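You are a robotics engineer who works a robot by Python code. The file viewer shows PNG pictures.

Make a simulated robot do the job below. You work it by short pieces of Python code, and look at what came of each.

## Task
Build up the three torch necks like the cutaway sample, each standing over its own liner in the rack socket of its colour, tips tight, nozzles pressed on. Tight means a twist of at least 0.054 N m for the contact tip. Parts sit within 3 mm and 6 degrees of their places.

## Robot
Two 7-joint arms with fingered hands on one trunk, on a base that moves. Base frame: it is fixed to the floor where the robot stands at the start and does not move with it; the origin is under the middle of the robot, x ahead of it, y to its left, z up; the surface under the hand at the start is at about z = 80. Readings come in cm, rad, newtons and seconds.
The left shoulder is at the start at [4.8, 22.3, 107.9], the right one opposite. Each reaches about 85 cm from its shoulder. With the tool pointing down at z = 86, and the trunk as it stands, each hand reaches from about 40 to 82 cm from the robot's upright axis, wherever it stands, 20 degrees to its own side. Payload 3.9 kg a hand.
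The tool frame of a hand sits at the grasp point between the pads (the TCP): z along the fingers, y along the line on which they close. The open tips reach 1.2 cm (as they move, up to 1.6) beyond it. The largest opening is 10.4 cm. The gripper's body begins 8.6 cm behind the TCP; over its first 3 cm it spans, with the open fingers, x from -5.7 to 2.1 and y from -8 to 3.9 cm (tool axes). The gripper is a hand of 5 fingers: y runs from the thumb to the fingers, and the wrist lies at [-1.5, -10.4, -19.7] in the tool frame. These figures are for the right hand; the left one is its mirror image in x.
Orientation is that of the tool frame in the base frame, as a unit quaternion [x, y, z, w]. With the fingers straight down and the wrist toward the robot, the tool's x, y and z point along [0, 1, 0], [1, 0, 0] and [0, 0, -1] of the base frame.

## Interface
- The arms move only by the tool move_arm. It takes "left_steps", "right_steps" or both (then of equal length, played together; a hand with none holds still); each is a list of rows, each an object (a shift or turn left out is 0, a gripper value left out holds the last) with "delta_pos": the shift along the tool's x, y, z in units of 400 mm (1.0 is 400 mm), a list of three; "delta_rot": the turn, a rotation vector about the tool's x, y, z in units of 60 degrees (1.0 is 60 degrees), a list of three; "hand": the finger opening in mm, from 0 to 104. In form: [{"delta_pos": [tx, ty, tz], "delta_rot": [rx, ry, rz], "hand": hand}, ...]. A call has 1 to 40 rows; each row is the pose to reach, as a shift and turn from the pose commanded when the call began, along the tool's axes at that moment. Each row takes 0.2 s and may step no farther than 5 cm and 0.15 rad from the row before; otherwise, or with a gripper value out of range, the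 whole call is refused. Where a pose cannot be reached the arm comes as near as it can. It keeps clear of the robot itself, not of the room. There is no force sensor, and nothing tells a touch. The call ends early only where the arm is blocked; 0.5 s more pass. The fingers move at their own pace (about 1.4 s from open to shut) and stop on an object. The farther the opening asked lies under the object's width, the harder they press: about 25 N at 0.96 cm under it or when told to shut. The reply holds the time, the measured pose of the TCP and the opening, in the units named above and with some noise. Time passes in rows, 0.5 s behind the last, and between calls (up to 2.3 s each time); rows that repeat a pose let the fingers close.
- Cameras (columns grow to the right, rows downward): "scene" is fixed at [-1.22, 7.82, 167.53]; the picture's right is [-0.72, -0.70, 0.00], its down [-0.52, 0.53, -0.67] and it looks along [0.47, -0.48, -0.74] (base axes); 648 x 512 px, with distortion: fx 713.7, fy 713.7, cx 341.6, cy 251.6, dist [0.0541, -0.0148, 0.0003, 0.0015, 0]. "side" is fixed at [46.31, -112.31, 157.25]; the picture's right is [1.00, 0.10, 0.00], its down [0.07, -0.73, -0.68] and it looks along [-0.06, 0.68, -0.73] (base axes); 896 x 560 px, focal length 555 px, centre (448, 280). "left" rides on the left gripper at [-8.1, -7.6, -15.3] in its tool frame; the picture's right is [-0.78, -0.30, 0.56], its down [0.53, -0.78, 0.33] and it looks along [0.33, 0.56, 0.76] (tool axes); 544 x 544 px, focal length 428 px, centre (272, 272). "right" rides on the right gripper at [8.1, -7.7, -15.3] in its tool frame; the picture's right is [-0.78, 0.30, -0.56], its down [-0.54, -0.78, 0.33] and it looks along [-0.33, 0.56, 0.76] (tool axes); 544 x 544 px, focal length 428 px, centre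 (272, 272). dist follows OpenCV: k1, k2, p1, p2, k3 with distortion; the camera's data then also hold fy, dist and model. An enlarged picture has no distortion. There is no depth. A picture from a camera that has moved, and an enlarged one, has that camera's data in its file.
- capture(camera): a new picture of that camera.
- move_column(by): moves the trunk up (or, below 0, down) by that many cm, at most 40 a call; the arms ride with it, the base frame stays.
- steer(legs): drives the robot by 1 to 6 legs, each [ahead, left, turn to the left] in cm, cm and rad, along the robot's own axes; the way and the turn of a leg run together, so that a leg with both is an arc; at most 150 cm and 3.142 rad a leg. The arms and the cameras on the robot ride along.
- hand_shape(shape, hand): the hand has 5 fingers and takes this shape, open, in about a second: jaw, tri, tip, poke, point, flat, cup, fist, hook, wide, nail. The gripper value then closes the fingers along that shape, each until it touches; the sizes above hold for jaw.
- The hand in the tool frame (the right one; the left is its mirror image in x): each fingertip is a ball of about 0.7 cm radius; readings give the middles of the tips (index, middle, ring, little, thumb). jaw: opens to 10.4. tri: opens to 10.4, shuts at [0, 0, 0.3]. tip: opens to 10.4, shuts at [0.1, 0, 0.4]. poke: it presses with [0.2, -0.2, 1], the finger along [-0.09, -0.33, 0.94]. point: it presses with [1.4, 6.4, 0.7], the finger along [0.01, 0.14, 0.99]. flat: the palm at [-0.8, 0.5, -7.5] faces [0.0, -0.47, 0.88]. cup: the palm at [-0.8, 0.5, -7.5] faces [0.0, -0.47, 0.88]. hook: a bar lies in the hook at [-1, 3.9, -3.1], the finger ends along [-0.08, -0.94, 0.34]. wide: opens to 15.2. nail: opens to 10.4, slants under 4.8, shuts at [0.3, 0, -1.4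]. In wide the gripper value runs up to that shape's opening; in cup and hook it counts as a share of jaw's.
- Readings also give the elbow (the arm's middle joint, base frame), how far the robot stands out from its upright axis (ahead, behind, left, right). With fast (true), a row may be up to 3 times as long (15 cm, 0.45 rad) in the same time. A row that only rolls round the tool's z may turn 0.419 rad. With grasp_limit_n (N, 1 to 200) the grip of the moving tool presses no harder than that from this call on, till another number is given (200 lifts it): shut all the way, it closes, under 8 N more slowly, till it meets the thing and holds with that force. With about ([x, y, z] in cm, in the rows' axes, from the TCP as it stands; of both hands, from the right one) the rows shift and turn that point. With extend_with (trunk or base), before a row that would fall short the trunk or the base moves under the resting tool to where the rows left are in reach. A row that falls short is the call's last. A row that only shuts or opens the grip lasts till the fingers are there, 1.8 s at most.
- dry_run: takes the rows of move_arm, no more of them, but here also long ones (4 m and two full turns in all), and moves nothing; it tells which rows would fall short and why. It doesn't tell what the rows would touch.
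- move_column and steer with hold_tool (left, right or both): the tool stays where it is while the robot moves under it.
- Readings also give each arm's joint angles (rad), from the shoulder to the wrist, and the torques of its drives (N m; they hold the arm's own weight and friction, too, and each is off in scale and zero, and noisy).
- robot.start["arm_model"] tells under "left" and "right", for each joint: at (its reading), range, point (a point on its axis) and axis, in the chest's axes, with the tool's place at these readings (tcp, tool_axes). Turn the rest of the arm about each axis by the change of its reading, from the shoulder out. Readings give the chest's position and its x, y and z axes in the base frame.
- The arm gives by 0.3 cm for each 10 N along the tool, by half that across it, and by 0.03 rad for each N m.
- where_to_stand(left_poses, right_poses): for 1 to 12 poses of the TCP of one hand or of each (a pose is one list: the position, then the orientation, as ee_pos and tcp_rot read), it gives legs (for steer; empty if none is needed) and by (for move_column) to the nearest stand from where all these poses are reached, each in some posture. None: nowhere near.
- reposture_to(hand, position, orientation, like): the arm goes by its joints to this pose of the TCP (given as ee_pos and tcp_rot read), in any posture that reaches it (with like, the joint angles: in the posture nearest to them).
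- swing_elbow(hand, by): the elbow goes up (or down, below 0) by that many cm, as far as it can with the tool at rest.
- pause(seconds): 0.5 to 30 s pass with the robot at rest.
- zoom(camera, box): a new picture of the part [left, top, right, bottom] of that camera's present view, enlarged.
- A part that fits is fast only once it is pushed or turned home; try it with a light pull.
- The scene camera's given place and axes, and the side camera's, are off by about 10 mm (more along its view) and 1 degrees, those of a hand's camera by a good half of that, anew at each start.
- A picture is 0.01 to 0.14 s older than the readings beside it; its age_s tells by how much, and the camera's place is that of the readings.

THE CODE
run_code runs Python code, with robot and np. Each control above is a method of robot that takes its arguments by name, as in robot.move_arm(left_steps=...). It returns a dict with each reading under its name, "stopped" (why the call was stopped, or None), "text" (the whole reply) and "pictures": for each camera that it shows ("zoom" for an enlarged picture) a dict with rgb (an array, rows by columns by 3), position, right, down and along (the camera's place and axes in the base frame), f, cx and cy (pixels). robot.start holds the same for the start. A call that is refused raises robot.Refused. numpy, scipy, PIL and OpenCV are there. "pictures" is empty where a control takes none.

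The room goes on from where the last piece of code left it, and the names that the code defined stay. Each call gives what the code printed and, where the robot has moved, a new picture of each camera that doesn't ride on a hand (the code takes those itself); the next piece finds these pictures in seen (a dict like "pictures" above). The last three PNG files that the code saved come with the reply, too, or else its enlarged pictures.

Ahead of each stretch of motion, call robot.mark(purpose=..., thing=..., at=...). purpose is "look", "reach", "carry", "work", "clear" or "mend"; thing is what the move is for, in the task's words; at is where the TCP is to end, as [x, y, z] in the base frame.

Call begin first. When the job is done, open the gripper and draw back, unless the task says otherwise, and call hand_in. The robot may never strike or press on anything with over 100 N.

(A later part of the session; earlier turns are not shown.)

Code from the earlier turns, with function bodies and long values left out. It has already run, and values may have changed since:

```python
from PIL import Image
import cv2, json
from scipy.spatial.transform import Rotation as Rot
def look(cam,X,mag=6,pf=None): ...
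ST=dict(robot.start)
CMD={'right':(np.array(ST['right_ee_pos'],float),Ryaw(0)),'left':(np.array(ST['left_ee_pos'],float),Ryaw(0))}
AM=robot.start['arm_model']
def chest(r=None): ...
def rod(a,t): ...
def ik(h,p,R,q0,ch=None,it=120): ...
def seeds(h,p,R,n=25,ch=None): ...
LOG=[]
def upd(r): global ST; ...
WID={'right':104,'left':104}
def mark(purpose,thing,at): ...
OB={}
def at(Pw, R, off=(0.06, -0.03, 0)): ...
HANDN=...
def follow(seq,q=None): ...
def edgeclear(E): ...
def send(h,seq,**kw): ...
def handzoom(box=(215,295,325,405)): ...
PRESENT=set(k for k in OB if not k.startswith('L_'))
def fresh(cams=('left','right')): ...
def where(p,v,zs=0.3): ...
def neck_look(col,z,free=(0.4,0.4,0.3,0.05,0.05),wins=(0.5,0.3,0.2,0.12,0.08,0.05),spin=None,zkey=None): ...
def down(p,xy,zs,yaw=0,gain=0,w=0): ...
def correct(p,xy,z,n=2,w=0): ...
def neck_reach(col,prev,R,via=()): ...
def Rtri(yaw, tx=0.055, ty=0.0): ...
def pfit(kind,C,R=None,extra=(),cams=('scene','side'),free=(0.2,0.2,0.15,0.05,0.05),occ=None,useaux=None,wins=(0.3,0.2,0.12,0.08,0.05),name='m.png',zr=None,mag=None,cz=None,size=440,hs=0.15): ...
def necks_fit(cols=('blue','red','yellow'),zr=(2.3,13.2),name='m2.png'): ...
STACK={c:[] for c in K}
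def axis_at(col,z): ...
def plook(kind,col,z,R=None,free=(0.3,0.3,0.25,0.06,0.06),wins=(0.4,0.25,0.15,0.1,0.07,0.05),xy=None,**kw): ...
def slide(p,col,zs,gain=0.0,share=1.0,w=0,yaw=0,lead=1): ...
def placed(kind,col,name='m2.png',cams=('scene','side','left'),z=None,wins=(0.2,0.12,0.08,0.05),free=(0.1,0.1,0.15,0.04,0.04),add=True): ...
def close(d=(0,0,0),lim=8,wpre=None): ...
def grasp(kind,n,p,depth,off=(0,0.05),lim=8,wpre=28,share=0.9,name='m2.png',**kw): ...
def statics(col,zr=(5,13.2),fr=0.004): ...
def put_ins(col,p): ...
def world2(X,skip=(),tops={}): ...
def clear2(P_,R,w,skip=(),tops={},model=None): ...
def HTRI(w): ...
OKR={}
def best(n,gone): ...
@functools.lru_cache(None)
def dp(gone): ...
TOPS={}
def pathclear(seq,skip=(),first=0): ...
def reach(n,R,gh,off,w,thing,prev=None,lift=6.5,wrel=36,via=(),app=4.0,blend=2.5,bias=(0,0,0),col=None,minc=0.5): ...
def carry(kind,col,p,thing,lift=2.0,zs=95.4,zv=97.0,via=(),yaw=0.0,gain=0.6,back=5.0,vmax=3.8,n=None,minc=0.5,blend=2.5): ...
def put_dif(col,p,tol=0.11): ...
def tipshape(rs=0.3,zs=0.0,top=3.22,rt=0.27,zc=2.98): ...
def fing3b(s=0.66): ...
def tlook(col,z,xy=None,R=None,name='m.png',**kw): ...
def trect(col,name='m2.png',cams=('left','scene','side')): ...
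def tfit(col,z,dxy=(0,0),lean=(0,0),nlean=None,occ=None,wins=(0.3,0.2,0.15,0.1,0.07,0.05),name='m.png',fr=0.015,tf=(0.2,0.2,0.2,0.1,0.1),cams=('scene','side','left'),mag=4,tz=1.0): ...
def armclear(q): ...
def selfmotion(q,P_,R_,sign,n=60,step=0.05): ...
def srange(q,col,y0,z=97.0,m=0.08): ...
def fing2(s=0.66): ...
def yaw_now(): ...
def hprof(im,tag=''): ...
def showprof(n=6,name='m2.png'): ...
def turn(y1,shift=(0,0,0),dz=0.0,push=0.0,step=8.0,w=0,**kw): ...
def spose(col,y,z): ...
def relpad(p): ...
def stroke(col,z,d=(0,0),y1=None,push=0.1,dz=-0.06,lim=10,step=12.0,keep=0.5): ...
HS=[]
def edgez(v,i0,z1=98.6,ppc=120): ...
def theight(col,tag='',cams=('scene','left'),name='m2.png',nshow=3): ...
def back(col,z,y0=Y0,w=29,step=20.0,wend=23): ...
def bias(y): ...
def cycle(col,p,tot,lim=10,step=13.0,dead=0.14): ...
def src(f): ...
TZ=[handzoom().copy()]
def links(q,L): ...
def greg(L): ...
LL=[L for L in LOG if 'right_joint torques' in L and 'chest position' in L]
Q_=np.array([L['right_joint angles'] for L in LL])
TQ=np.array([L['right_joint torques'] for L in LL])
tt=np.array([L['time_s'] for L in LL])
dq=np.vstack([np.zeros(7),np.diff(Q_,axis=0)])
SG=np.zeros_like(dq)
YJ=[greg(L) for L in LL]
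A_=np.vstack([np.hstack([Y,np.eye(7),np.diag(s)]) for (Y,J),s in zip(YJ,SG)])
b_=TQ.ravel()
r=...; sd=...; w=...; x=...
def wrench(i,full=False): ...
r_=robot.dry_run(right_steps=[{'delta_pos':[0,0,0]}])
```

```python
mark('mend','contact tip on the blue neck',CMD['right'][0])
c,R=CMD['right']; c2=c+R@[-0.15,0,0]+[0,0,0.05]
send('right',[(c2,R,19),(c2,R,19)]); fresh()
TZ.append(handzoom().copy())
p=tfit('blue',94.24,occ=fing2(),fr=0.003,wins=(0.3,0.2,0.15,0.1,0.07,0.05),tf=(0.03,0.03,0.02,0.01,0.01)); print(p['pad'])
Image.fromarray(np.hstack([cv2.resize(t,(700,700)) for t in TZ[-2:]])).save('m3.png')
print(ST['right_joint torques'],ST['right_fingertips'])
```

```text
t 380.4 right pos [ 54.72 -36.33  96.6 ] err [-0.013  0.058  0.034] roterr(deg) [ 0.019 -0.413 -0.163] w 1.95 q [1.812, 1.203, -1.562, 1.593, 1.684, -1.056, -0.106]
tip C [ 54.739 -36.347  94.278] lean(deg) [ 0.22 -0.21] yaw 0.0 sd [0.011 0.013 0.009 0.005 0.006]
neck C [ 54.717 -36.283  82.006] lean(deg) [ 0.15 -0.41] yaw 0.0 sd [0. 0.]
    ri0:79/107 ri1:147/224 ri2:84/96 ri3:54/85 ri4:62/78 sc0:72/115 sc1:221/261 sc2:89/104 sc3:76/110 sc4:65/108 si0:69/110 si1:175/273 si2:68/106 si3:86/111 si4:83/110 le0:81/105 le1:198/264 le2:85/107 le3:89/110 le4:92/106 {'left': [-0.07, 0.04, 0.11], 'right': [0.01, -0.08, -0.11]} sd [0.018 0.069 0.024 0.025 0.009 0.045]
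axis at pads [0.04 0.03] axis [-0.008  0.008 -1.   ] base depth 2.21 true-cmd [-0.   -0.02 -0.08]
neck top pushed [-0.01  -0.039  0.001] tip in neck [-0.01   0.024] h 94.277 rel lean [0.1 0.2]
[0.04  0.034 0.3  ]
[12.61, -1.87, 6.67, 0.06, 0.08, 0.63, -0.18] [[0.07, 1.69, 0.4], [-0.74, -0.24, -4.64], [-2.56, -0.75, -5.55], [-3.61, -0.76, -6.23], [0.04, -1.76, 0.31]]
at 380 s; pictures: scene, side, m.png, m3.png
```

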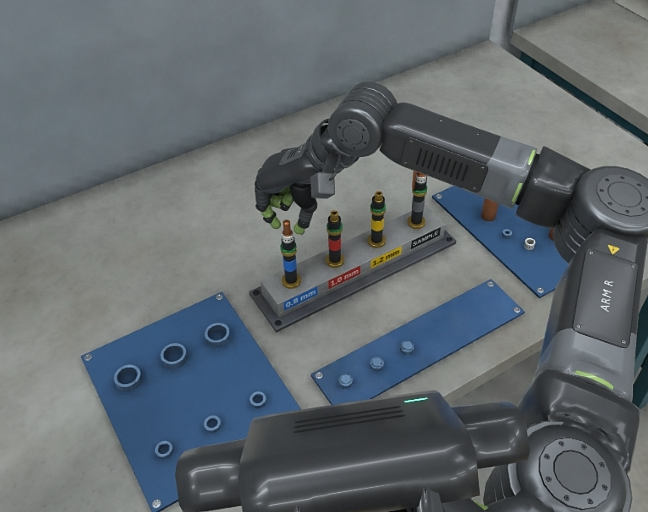

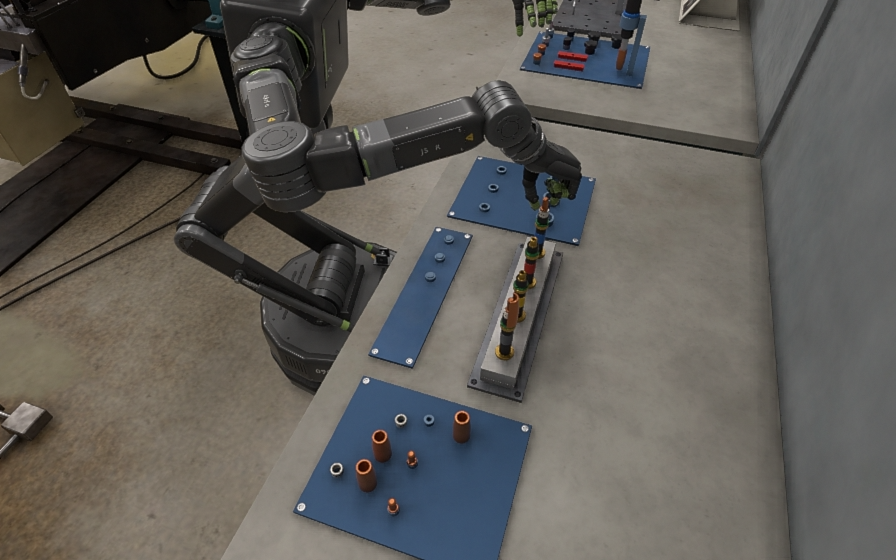

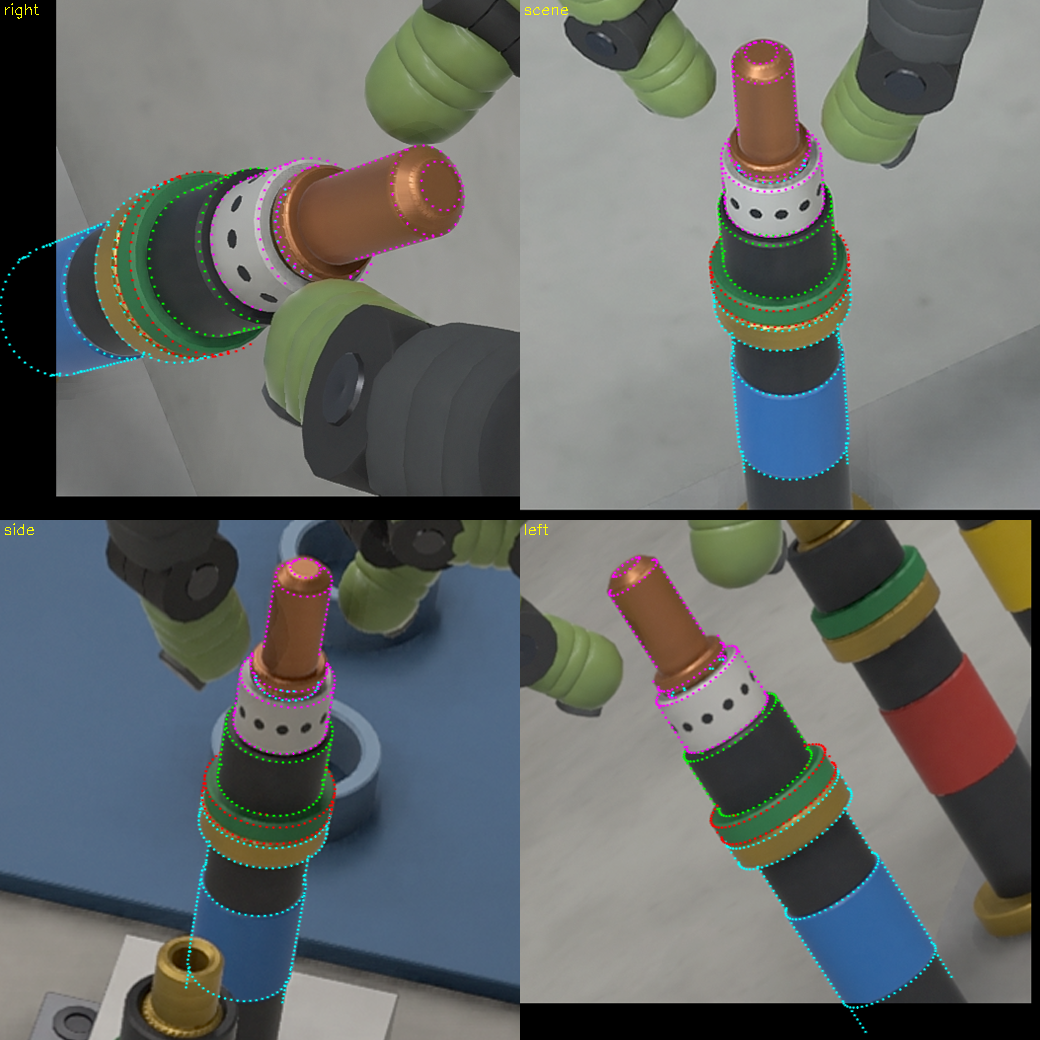

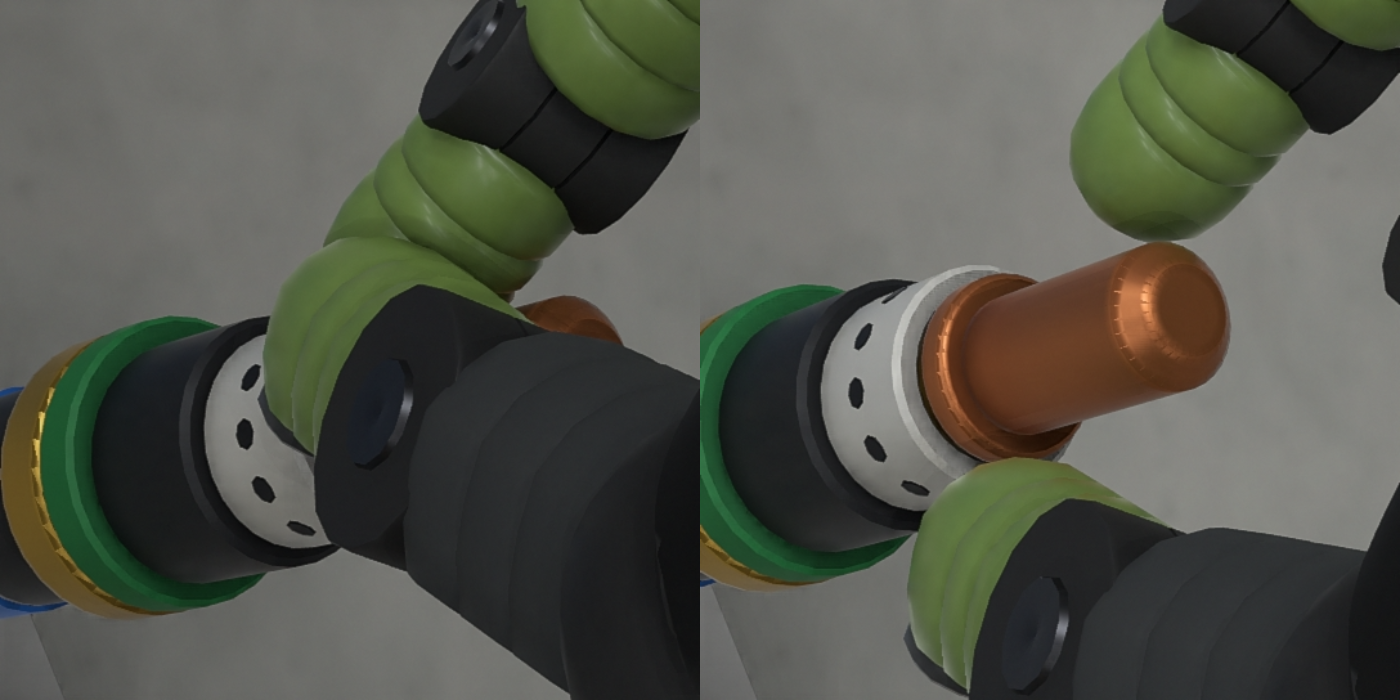

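```python
rel=theight('blue','open 28')
mark('work','contact tip on the blue neck',CMD['right'][0])
close((0,0,0),lim=16)
TZ.append(handzoom().copy()); SC=[look('scene',axis_at('blue',96),5)['rgb'].copy()]
Image.fromarray(np.hstack([cv2.resize(t,(700,700)) for t in TZ[-2:]])).save('m3.png')
print(ST['right_joint torques'])
```

```text
top 97.808 diffuser edge 93.020 rel 4.787
t 381.6 right pos [ 54.75 -36.32  96.6 ] err [0.017 0.068 0.034] roterr(deg) [ 0.019 -0.413 -0.163] w 0.5 q [1.812, 1.203, -1.562, 1.593, 1.684, -1.056, -0.106]
[[0.39, 0.95, 0.36], [-0.78, -0.37, -5.01], [-2.53, -0.71, -5.8], [-3.56, -0.8, -6.4], [-0.01, -0.98, 0.26]]
[11.72, -0.95, 6.61, 0.64, 0.03, 0.72, -0.08]
at 382 s; pictures: scene, side, m2.png, m3.png
```

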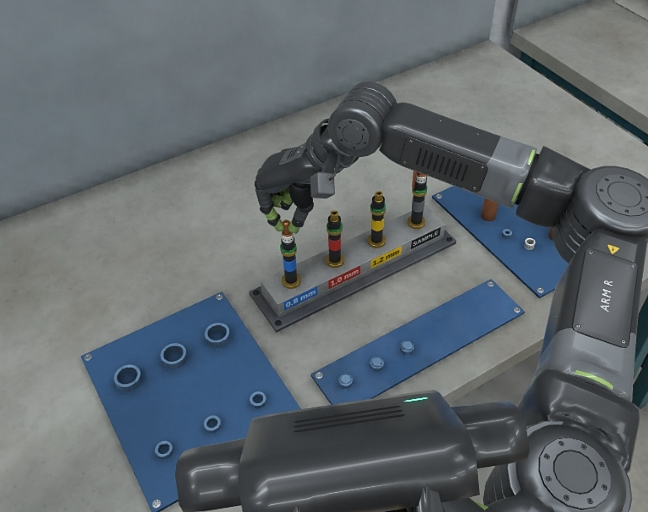

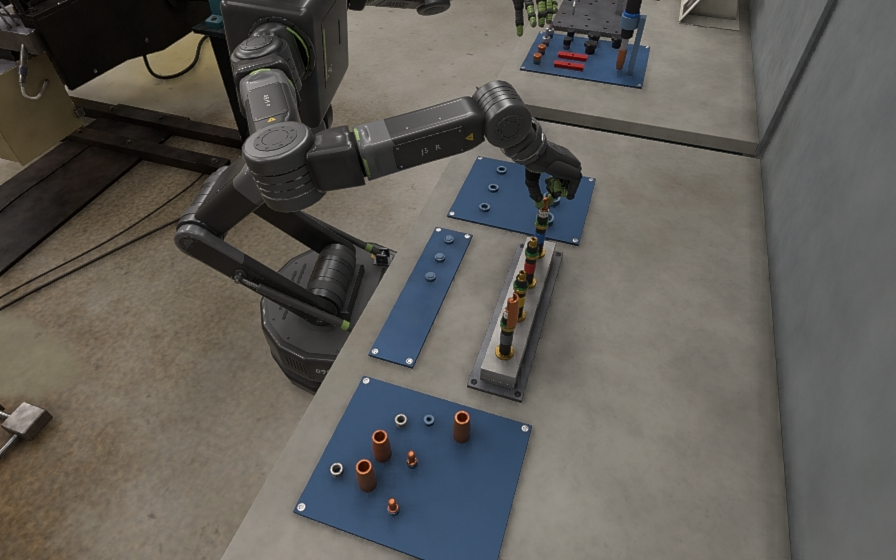

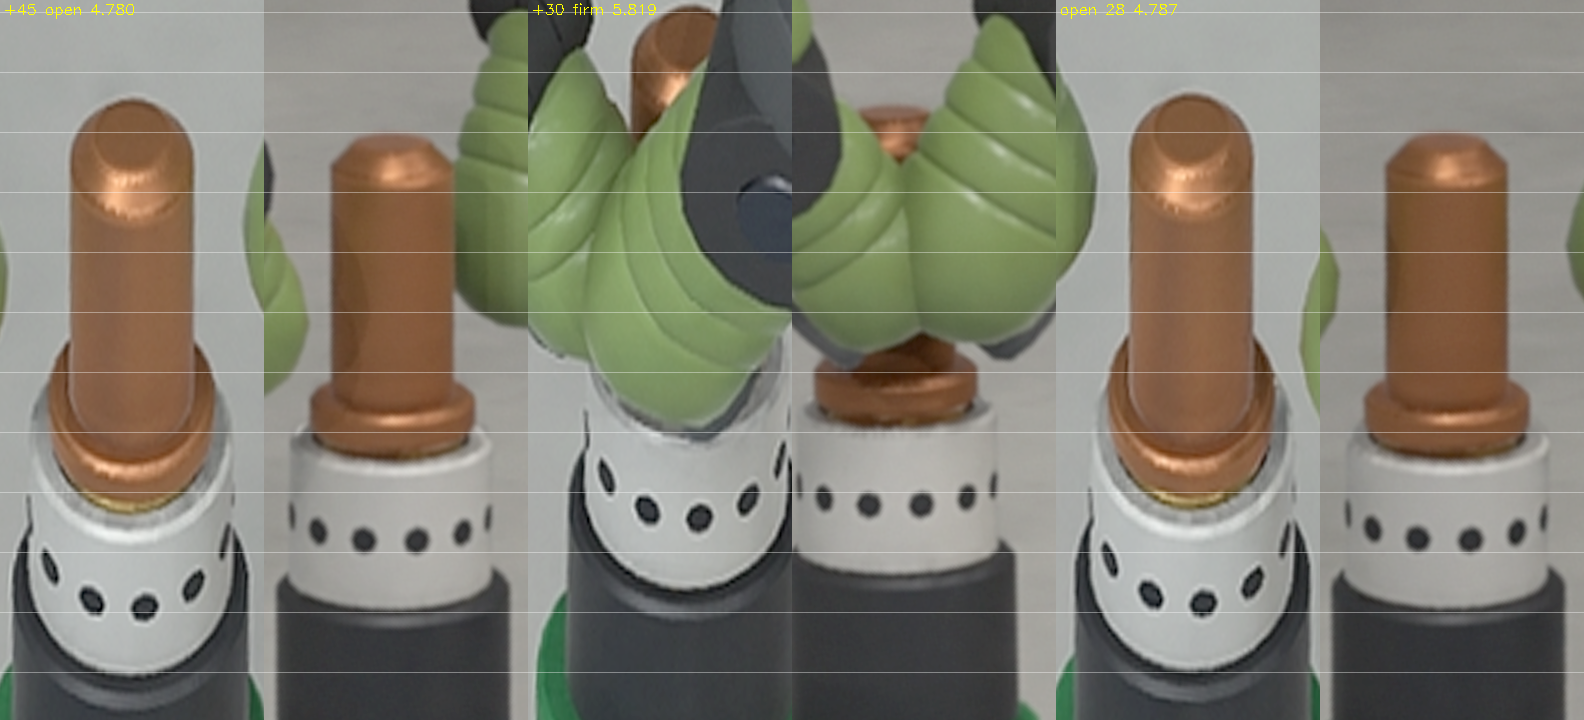

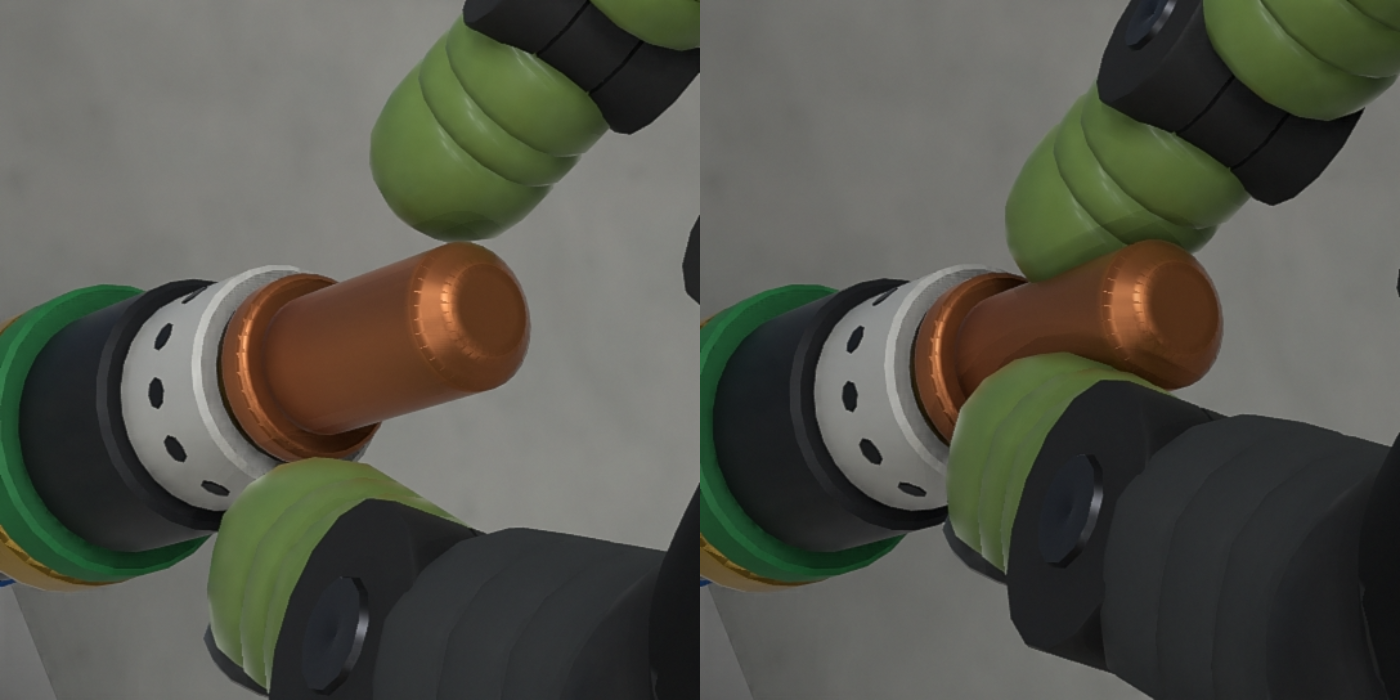

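```python
def feat(im):
    f_=im.astype(np.float32)+3; s_=f_.sum(2); g=cv2.GaussianBlur(np.log(s_),(0,0),1.2); hp=g-cv2.GaussianBlur(g,(0,0),6)
    return np.dstack([cv2.GaussianBlur(f_[...,1]/s_,(0,0),1)*6,cv2.GaussianBlur(f_[...,0]/s_,(0,0),1)*3,hp]).astype(np.float32)
REFZ=TZ[-1].copy(); FR=feat(REFZ); k_=544/700
BX={'index':(295,60,420,235),'thumb':(235,400,420,580),'shaft':(425,265,530,365)}
def track(im,show=None):
    F_=feat(im); out={}
    for n_,b in BX.items():
        x0,y0,x1,y1=[int(v*k_) for v in b]; T0=FR[y0:y1,x0:x1]; Fp=cv2.copyMakeBorder(F_,60,60,60,60,cv2.BORDER_REPLICATE)
        m=cv2.matchTemplate(Fp,T0,cv2.TM_CCOEFF_NORMED); ys,xs=np.mgrid[:m.shape[0],:m.shape[1]]; m[(abs(xs-60-x0)>130)|(abs(ys-60-y0)>130)]=-1
        j,i=np.unravel_index(m.argmax(),m.shape); d_=np.array([i-60-x0,j-60-y0])/k_
        Jm={'index':[[-108,40],[-70,-123]],'thumb':[[-124,44],[-76,-148]],'shaft':[[-116,42],[-74,-132]]}[n_]
        out[n_]=(np.linalg.solve(np.array(Jm,float),d_).round(2),round(float(m.max()),2))
    return out
for t_ in HS[-6:]+TZ: print({k:(tuple(v[0]),v[1]) for k,v in track(t_).items()}.__repr__().replace('np.float64',''))
```

```text
{'index': (((-0.24), (0.06)), 0.67), 'thumb': (((0.02), (-0.08)), 0.84), 'shaft': (((0.03), (-0.03)), 0.87)}
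{'index': (((-0.27), (0.18)), 0.69), 'thumb': (((-0.04), (-0.04)), 0.77), 'shaft': (((-0.07), (0.06)), 0.89)}
{'index': (((-0.28), (0.18)), 0.65), 'thumb': (((0.11), (-0.14)), 0.81), 'shaft': (((0.14), (0.02)), 0.82)}
{'index': (((-0.21), (0.24)), 0.69), 'thumb': (((0.04), (-0.02)), 0.79), 'shaft': (((-0.02), (0.06)), 0.89)}
{'index': (((-0.25), (0.13)), 0.67), 'thumb': (((-0.03), (-0.05)), 0.81), 'shaft': (((-0.03), (0.01)), 0.89)}
{'index': (((-1.05), (1.08)), 0.53), 'thumb': (((-0.2), (0.27)), 0.59), 'shaft': (((0.81), (-0.26)), 0.49)}
{'index': (((-0.25), (0.16)), 0.81), 'thumb': (((-0.02), (0.02)), 0.82), 'shaft': (((-0.0), (0.08)), 0.9)}
{'index': (((-0.07), (-1.32)), 0.53), 'thumb': (((0.06), (0.25)), 0.89), 'shaft': (((0.69), (0.23)), 0.7)}
{'index': (((-0.25), (0.33)), 0.96), 'thumb': (((-0.04), (0.12)), 0.8), 'shaft': (((-0.24), (0.19)), 0.96)}
{'index': (((-0.25), (-0.07)), 0.92), 'thumb': (((0.11), (0.72)), 0.7), 'shaft': (((-0.82), (0.17)), 0.21)}
{'index': (((-0.33), (0.78)), 0.97), 'thumb': (((-0.0), (-0.79)), 0.77), 'shaft': (((-0.06), (0.02)), 0.98)}
{'index': (((-0.0), (-0.0)), 1.0), 'thumb': (((-0.0), (-0.0)), 1.0), 'shaft': (((-0.0), (-0.0)), 1.0)}
at 382 s; pictures: none, as the robot has not moved
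```

```python
def shaftcrop(im):
    F_=feat(im); b=BX['shaft']; x0,y0,x1,y1=[int(v*k_) for v in b]; m=cv2.matchTemplate(F_,FR[y0:y1,x0:x1],cv2.TM_CCOEFF_NORMED); j,i=np.unravel_index(m.argmax(),m.shape)
    c_=im[max(0,j-30):j+110,max(0,i-30):i+95].astype(np.float32); c_=cv2.resize(c_,None,fx=4,fy=4,interpolation=cv2.INTER_CUBIC); g=c_.mean(2); hp=g-cv2.GaussianBlur(g,(0,0),8)
    return np.clip(128+hp*9,0,255).astype(np.uint8)
Image.fromarray(np.hstack([shaftcrop(t_) for t_ in (TZ[-2],TZ[-1],TZ[2])])).save('m.png')
ims=[look(cm,axis_at('blue',96.3),5)['rgb'] for cm in ('scene','side','left')]
Image.fromarray(np.hstack([cv2.resize(i_,(int(i_.shape[1]*560/i_.shape[0]),560)) for i_ in ims])).save('m2.png')
```

```text
at 382 s; pictures: m.png
```

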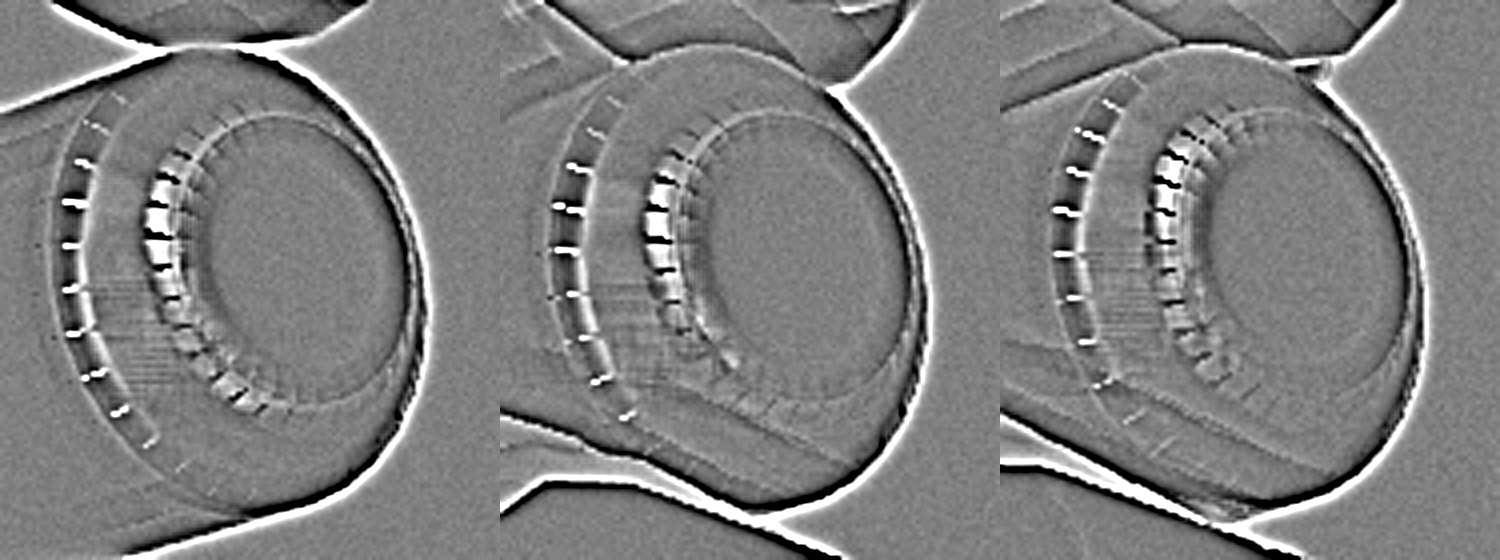

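```python
def facet(im,R=None,dbg=False):
    # phase of the 32 facet marks on the end chamfer, in the tool frame (deg, about tool z), modulo 11.25
    F_=feat(im); b=BX['shaft']; x0,y0,x1,y1=[int(v*k_) for v in b]; m=cv2.matchTemplate(F_,FR[y0:y1,x0:x1],cv2.TM_CCOEFF_NORMED); j,i=np.unravel_index(m.argmax(),m.shape)
    c_=im[max(0,j-30):j+110,max(0,i-30):i+95].astype(np.float32); c_=cv2.resize(c_,None,fx=4,fy=4,interpolation=cv2.INTER_CUBIC); g=c_.mean(2); hp=g-cv2.GaussianBlur(g,(0,0),8)
    return np.clip(128+hp*9,0,255).astype(np.uint8)
def status(tag=''):
    im=handzoom().copy(); TZ.append(im); L=LOG[-1]; Y,J=greg(L); r_=np.array(L['right_joint torques'])-np.hstack([Y,np.eye(7)])@x[:35]
    f_=-np.linalg.lstsq(J[:3].T/sd[:,None],r_/sd,rcond=None)[0]; Rt_=Rot.from_quat(L['right_tcp_rot']).as_matrix()
    print(tag,'yaw',round(np.degrees(np.arctan2(Rt_[1,1],Rt_[0,1])),2),{k:(v[0].tolist(),v[1]) for k,v in track(im).items()},'F',(Rt_.T@f_).round(1),'res567',r_[4:].round(2))
def twist(dy,lim=None,n=1,e=None):
    c,R=CMD['right']; e=np.array([0.1,0.0,0]) if e is None else e; A=c+R@e; seq=[]
    for i in range(n):
        R_=rod([0,0,1],np.radians(-dy*(i+1)/n))@R; seq.append((A-R_@e,R_,0))
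    send('right',seq,**({'grasp_limit_n':lim} if lim else {}))
def showz(n=3,name='m.png'):
    Image.fromarray(np.vstack([np.hstack([cv2.resize(t_,(500,500)) for t_ in TZ[-n:]]),np.hstack([np.dstack([facet(t_)[:560,:500]]*3) for t_ in TZ[-n:]])])).save(name)
XG=x.copy(); SDG=sd.copy()
twist(10,lim=10); status('a')
showz(2)
```

```text
t 382.4 right pos [ 54.65 -36.18  96.71] err [-0.067  0.215  0.144] roterr(deg) [ 0.076 -0.48   0.139] w 0.31 q [1.826, 1.215, -1.578, 1.665, 1.538, -1.054, 0.159]
a yaw 18.14 {'index': ([-0.03, -0.55], 0.96), 'thumb': ([-0.27, 0.5], 0.68), 'shaft': ([-0.75, 0.41], 0.7)} F [ 4.6 -2.2  0. ] res567 [-1.26  0.2  -0.06]
at 382 s; pictures: scene, side, m.png
```

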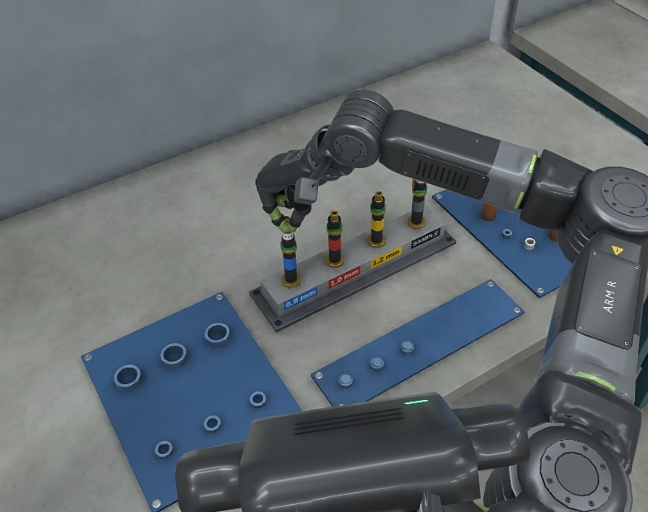

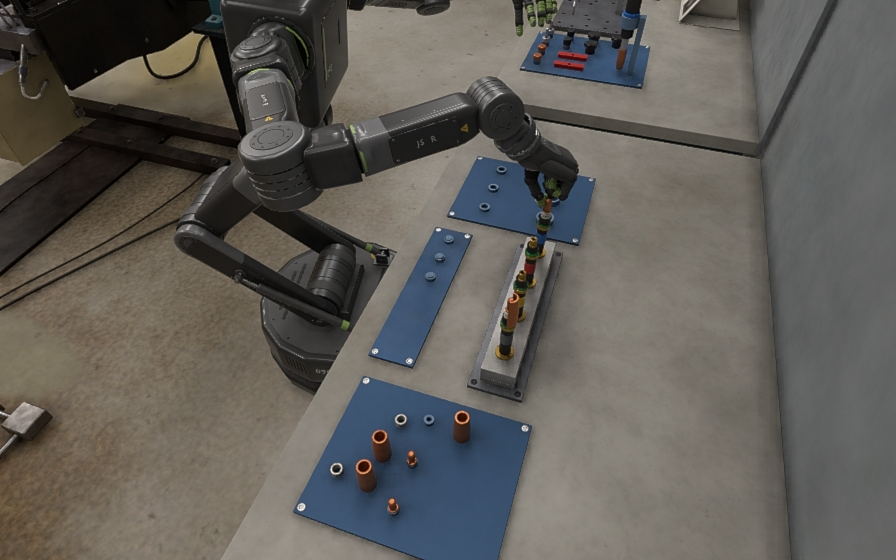

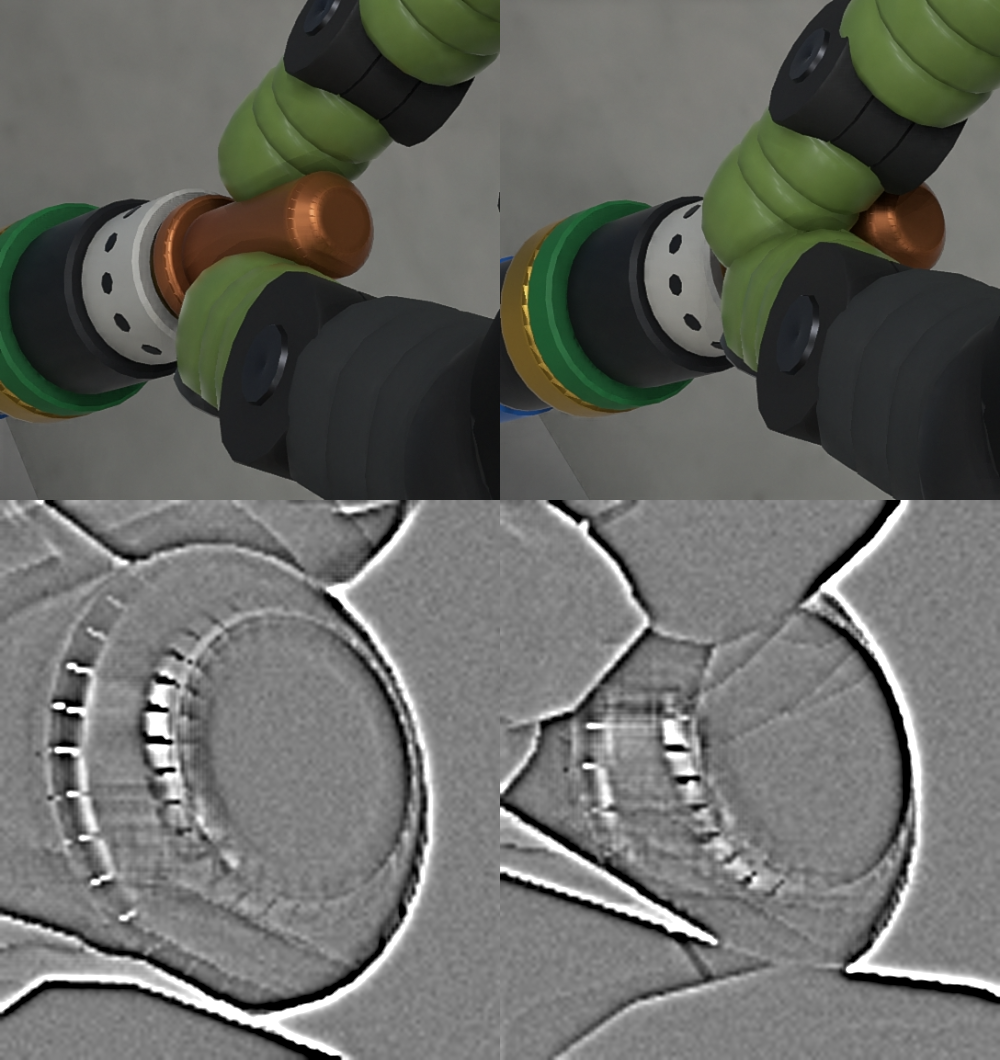

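```python
import linecache
ks=[k for k in linecache.cache if not k.endswith('.py') or 'piece' in k or 'code' in k]
print(len(ks),ks[-5:])
fn=stroke.__code__.co_filename; print(fn)
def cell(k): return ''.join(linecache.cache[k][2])
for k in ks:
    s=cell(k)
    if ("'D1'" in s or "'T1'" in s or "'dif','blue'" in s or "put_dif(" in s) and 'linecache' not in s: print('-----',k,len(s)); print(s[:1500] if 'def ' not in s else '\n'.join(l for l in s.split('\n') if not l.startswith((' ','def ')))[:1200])
```

```text
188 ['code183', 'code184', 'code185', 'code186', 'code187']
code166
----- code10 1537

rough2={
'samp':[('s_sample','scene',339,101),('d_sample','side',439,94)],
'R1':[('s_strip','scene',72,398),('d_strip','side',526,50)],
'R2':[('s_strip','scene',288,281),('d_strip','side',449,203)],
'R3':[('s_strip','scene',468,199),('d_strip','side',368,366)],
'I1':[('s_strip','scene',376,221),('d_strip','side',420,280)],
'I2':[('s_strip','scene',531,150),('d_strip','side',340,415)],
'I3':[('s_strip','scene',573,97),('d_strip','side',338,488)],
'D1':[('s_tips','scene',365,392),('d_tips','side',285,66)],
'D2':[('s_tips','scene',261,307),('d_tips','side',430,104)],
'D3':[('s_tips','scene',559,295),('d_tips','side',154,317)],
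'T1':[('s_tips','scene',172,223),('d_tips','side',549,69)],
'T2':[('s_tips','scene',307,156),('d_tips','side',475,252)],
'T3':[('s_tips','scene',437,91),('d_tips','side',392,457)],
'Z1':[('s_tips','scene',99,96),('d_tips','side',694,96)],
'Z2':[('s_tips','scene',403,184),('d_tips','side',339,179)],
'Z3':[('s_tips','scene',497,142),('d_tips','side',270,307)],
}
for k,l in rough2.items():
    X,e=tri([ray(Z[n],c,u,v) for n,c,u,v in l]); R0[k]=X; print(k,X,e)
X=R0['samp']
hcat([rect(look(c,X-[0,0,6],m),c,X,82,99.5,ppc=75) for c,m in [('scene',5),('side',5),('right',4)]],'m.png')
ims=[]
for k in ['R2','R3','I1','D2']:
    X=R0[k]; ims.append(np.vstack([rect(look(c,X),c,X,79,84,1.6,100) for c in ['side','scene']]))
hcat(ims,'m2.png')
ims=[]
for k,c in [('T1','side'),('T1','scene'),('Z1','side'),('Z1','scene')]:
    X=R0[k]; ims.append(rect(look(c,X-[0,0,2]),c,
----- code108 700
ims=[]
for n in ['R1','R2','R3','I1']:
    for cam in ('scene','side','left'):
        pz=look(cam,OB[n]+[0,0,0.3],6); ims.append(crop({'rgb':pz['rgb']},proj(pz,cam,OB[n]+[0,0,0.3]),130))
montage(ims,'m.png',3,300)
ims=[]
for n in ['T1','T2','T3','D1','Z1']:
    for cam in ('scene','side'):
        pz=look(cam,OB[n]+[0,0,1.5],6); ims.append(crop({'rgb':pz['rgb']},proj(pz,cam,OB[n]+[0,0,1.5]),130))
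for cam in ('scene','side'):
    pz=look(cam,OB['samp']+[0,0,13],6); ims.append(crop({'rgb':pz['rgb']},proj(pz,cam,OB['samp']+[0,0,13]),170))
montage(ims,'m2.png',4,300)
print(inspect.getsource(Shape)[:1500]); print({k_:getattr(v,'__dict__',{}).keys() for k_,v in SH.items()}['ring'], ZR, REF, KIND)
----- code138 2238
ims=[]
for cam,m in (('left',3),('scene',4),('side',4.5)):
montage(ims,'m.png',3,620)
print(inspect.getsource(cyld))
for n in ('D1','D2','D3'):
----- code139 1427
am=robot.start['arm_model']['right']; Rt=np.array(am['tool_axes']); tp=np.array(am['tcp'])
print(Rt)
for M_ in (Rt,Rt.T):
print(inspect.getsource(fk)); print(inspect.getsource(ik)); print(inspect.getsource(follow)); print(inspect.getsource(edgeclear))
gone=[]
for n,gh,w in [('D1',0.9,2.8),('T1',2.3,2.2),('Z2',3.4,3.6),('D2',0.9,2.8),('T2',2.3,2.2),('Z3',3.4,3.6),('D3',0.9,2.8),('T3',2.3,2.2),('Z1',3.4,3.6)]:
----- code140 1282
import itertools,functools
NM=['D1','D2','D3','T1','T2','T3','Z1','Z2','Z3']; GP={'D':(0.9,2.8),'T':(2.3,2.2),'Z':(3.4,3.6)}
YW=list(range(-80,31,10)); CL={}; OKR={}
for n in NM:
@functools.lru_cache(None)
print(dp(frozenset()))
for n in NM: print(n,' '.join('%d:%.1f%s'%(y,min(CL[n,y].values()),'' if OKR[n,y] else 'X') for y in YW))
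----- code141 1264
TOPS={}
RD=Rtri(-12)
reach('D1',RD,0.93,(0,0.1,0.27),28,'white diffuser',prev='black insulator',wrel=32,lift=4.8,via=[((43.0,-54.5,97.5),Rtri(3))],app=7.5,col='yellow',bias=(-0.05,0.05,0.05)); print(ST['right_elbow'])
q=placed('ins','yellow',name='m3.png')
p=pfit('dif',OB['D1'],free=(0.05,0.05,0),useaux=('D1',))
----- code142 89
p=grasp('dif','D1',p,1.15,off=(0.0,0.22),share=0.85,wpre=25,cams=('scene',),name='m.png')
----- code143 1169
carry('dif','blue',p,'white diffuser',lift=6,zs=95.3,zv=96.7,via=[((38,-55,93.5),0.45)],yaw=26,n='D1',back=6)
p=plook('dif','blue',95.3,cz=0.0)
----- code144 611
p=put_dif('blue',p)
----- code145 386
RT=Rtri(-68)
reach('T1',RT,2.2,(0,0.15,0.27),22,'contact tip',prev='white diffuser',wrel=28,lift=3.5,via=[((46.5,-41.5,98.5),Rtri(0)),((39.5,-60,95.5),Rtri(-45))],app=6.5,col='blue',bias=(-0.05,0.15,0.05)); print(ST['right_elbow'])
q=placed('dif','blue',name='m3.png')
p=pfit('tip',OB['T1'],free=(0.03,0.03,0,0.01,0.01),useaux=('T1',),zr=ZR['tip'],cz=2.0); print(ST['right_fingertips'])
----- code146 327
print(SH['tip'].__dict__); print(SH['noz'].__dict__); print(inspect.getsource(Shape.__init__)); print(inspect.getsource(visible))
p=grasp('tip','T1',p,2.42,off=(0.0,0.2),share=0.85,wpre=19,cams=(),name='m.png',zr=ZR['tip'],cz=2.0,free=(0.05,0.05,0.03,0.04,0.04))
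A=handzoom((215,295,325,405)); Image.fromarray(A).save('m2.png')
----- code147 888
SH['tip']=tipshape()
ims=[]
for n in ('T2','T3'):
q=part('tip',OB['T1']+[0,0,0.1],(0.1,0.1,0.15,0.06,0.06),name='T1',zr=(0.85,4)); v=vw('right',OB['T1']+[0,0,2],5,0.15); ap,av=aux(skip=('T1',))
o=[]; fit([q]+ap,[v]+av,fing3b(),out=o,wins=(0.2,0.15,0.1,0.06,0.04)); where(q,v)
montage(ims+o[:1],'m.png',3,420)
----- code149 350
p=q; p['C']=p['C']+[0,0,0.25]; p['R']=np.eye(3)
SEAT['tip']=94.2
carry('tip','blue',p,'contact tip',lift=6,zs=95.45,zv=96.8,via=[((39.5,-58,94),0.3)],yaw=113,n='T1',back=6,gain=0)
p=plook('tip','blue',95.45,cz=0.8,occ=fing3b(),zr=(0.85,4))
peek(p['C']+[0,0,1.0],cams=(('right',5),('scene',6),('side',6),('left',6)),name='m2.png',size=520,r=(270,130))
at 382 s; pictures: none, as the robot has not moved
```

```python
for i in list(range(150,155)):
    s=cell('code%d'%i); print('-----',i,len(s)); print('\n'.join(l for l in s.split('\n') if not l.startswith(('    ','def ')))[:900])
print(HANDN); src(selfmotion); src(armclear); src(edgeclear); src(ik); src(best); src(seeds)
q0=np.array(ST['right_joint angles'])
for col in ('blue','red','yellow'):
    a=axis_at(col,97); c,R=CMD['right']; qs=follow([(c+(at(a,R,(0.08,0,0))-c)*u,R) for u in np.linspace(0.2,1,5)],q0)[-1]
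    print(col,qs[0].round(2),qs[1].round(1),srange(qs[0],col,18))
```

```text
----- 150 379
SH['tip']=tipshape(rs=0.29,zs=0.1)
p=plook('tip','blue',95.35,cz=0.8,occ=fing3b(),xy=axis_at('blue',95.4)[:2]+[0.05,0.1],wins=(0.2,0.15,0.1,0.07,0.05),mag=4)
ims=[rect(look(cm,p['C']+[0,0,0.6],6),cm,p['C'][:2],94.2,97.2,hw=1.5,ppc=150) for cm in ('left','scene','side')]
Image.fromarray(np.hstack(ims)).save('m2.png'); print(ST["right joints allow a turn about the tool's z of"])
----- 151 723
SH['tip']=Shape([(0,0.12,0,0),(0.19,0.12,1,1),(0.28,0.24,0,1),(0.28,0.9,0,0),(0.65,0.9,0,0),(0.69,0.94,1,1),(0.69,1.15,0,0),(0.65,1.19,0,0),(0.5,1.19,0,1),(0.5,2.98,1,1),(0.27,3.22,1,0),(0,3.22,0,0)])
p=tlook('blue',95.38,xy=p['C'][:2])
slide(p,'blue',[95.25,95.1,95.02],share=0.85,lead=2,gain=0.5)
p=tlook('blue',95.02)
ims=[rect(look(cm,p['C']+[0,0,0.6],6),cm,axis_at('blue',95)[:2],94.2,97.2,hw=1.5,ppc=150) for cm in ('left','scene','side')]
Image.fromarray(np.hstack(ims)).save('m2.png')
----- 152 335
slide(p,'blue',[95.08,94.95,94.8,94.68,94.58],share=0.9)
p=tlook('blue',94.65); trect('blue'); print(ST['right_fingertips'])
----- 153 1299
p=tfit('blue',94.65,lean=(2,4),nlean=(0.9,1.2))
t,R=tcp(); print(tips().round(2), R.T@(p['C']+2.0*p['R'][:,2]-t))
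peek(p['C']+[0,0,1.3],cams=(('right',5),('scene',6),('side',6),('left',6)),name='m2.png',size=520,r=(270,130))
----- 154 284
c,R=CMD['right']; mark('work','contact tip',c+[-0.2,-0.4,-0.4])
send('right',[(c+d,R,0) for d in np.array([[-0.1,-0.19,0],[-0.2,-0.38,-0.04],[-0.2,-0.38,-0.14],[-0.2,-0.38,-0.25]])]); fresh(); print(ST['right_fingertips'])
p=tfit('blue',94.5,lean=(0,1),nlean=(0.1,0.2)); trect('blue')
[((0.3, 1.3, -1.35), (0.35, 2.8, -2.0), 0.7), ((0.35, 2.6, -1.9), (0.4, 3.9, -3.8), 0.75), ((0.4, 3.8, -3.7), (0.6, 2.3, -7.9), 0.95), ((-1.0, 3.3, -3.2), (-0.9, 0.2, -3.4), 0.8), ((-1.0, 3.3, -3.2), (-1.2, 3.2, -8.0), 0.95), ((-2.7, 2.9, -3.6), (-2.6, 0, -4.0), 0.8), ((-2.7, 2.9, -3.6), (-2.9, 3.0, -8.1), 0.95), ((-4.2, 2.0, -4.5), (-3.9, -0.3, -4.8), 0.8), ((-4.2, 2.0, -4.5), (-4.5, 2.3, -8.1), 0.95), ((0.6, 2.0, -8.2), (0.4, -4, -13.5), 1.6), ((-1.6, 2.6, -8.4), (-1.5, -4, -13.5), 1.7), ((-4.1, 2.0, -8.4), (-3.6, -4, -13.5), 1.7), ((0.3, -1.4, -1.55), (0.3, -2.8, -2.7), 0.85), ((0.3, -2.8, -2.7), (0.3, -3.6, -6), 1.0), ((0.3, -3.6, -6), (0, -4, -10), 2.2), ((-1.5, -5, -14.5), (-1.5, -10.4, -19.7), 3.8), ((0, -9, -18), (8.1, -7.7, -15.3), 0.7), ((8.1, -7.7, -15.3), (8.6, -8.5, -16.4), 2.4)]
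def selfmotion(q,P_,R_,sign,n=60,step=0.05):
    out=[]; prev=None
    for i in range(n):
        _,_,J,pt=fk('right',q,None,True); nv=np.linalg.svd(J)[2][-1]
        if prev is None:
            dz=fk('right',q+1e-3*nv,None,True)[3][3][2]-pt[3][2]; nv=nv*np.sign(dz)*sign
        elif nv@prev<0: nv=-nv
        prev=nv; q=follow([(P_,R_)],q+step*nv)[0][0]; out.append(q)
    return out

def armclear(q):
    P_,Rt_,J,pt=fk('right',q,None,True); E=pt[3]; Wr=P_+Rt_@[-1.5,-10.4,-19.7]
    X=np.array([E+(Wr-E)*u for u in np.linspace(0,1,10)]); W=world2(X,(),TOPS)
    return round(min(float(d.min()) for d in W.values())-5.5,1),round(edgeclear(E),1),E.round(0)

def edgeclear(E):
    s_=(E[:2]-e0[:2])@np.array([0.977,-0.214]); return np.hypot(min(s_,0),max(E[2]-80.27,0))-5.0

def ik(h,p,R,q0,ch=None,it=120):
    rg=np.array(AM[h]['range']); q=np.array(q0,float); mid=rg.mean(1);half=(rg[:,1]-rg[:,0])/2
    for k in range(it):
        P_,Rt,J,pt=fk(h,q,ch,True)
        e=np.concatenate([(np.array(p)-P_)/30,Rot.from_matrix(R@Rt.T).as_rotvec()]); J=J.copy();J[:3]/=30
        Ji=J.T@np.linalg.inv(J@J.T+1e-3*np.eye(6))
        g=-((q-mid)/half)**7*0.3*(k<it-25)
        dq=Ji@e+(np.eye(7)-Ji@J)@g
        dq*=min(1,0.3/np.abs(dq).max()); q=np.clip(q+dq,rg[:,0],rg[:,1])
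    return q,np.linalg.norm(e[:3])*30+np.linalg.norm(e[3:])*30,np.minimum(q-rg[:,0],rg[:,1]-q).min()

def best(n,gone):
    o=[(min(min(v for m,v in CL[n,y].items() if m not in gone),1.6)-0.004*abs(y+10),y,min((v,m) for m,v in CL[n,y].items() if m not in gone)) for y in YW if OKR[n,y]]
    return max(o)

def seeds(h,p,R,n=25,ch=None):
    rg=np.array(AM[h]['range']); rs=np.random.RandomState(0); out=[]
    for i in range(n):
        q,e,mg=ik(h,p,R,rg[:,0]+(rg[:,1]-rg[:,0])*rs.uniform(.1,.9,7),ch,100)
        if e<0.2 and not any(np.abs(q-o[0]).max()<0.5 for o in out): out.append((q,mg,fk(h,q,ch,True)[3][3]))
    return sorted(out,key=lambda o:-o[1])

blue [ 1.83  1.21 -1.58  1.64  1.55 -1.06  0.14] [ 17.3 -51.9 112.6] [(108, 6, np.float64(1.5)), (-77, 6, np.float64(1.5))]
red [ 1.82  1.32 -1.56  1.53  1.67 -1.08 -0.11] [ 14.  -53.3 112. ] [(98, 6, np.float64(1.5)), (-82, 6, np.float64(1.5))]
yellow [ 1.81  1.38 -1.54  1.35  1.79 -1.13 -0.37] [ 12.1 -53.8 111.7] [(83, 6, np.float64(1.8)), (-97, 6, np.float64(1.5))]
at 382 s; pictures: none, as the robot has not moved
```

```python
print(PRESENT, TOPS)
def HTIP(w):
    y=w/2+0.7; T=(0.1,y,0.35); D=(0.15,y+1.25-0.06*w,-0.95-0.05*w); P_=(0.3,0.55*y+3.1,-3.0-0.08*w); Mc=(0.6,2.9,-7.9)
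    M=[(T,D,0.7),(D,P_,0.8),(P_,Mc,0.95)]
    M+=[((-1.0,2.9,-3.6),(-0.8,-0.4,-4.7),0.8),((-1.0,2.9,-3.6),(-1.2,3.2,-8.0),0.95),((-2.7,2.3,-4.0),(-2.5,-0.7,-5.5),0.8),((-2.7,2.3,-4.0),(-2.9,3.0,-8.1),0.95),((-4.2,1.6,-4.8),(-3.6,-0.7,-6.2),0.8),((-4.2,1.6,-4.8),(-4.5,2.3,-8.1),0.95)]
    M+=[((0,-y,0.2),(0,-y-0.9,-1.3),0.8),((0,-y-0.9,-1.3),(0.2,-0.5*y-3.0,-5),1.0),((0.3,-3.6,-7),(0,-4,-10),2.0)]
    return M+[HANDN[i] for i in (9,10,11,15,16,17)]
P0_=set(PRESENT)
for n,gone,gh,w,mod in [('D3',(),0.9,2.8,HTRI),('D2',(),0.9,2.8,HTRI),('T2',('D2','D3'),2.3,2.2,HTIP),('T3',('D2','D3'),2.3,2.2,HTIP)]:
    o=[]
    for y in range(-80,41,10):
        R_=Rtri(y); tg=at(OB[n]+[0,0,gh],R_,(0,0.1,0.27)); cl=min(clear2(tg+[0,0,dz],R_,w,(n,)+gone,TOPS,mod(w))[0] for dz in (0,1.5,3,4.5))
        ok=OKR.get((n,y),None); o.append('%d:%.1f%s%s'%(y,cl[0],cl[1],'' if ok else 'X'))
    print(n,' '.join(o))
```

```text
{'Z2', 'D3', 'Z3', 'T2', 'samp', 'T3', 'Z1', 'D2'} {}
D3 -80:1.4Z3 -70:1.0Z3 -60:0.4Z3 -50:-0.1Z3 -40:-0.8Z3 -30:-1.3Z3 -20:-1.2Z3 -10:-1.4Z3 0:-1.7Z3 10:-1.0Z3X 20:-0.4Z3X 30:-0.2Z3X 40:-0.4Z3X
D2 -80:-0.1Z2 -70:0.6Z2 -60:0.4Z2 -50:-0.1Z2 -40:-0.6Z2 -30:-0.6Z2 -20:-0.4Z2 -10:-0.1Z2 0:0.1Z2 10:0.3Z2 20:0.8Z2 30:1.4Z2 40:0.8Z2X
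T2 -80:1.4Z3 -70:1.4Z3 -60:1.1Z2 -50:0.6Z2 -40:0.1Z2 -30:-0.4Z2 -20:-0.8Z2 -10:-1.0Z2 0:-0.8Z2 10:-0.3Z2X 20:0.3Z2X 30:0.8Z2X 40:1.0Z3X
T3 -80:1.5Z3 -70:1.0Z3 -60:0.4Z3 -50:-0.0Z3 -40:-0.3Z3 -30:-0.3Z3 -20:0.1Z3X -10:0.6Z3X 0:1.2Z3X 10:1.8Z3X 20:2.3Z3X 30:2.8Z3X 40:3.2Z3X
at 382 s; pictures: none, as the robot has not moved
```

```python
TOPS['blue']=(95.1,97.5); STACK['blue'].append(('tip',axis_at('blue',94.24)))
c,R=CMD['right']; mark('clear','contact tip on the blue neck',c+[0,0,4.0])
send('right',[(c+R@[-0.15,0,0],R,24),(c+R@[-0.15,0,0]+[0,0,0.3],R,27)]+[(c+R@[-0.15,0,0]+[0,0,dz],R,w) for dz,w in [(1.2,36),(2.5,48),(3.6,60),(4.0,70)]],grasp_limit_n=8)
upd(robot.hand_shape(shape='tri',hand='right')); WID['right']=104
fresh(); rel=theight('blue','left')
RD=Rtri(-77)
reach('D3',RD,0.93,(0,0.1,0.27),28,'white diffuser',lift=0,via=[((46.5,-44,100),Rtri(0)),((31,-70,95.5),Rtri(-58))],app=7.5,col=None,bias=(-0.05,0.15,0.05)); print(ST['right_elbow'])
p=pfit('dif',OB['D3'],free=(0.05,0.05,0),useaux=('D3',))
```

```text
t 384.1 right pos [ 54.71 -36.7  100.7 ] err [-0.054 -0.162  0.134] roterr(deg) [ 0.236 -0.455  0.139] w 6.97 q [1.881, 1.196, -1.525, 1.625, 1.578, -1.155, 0.134]
top 97.811 diffuser edge 93.025 rel 4.785
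path clearance ((1.32, 'Z3', 0), 17) 20
every row is in reach 28.6
t 390.6 right pos [ 26.92 -80.37  82.02] err [-0.094  0.032  0.111] roterr(deg) [ 0.298 -0.297  0.108] w 2.87 q [1.799, 1.831, -1.936, 1.36, 0.939, -0.939, 1.164]
[-2.6, -54.28, 108.58]
dif C [ 27.    -80.355  80.765] lean(deg) [0. 0.] yaw 0.0 sd [0.007 0.008]
    ri0:136/136 sc0:30/63 si0:36/142 ri1:258/261 ri2:232/233 ri3:75/112 ri4:81/109 {'right': [-0.04, 0.15, 0.03]} sd [0.004 0.014 0.017]
axis at pads [0.08 0.14] axis [ 0.006  0.051 -0.999] base depth 1.29 true-cmd [-0.13  0.18  0.14]
at 391 s; pictures: scene, side, m2.png, m.png
```

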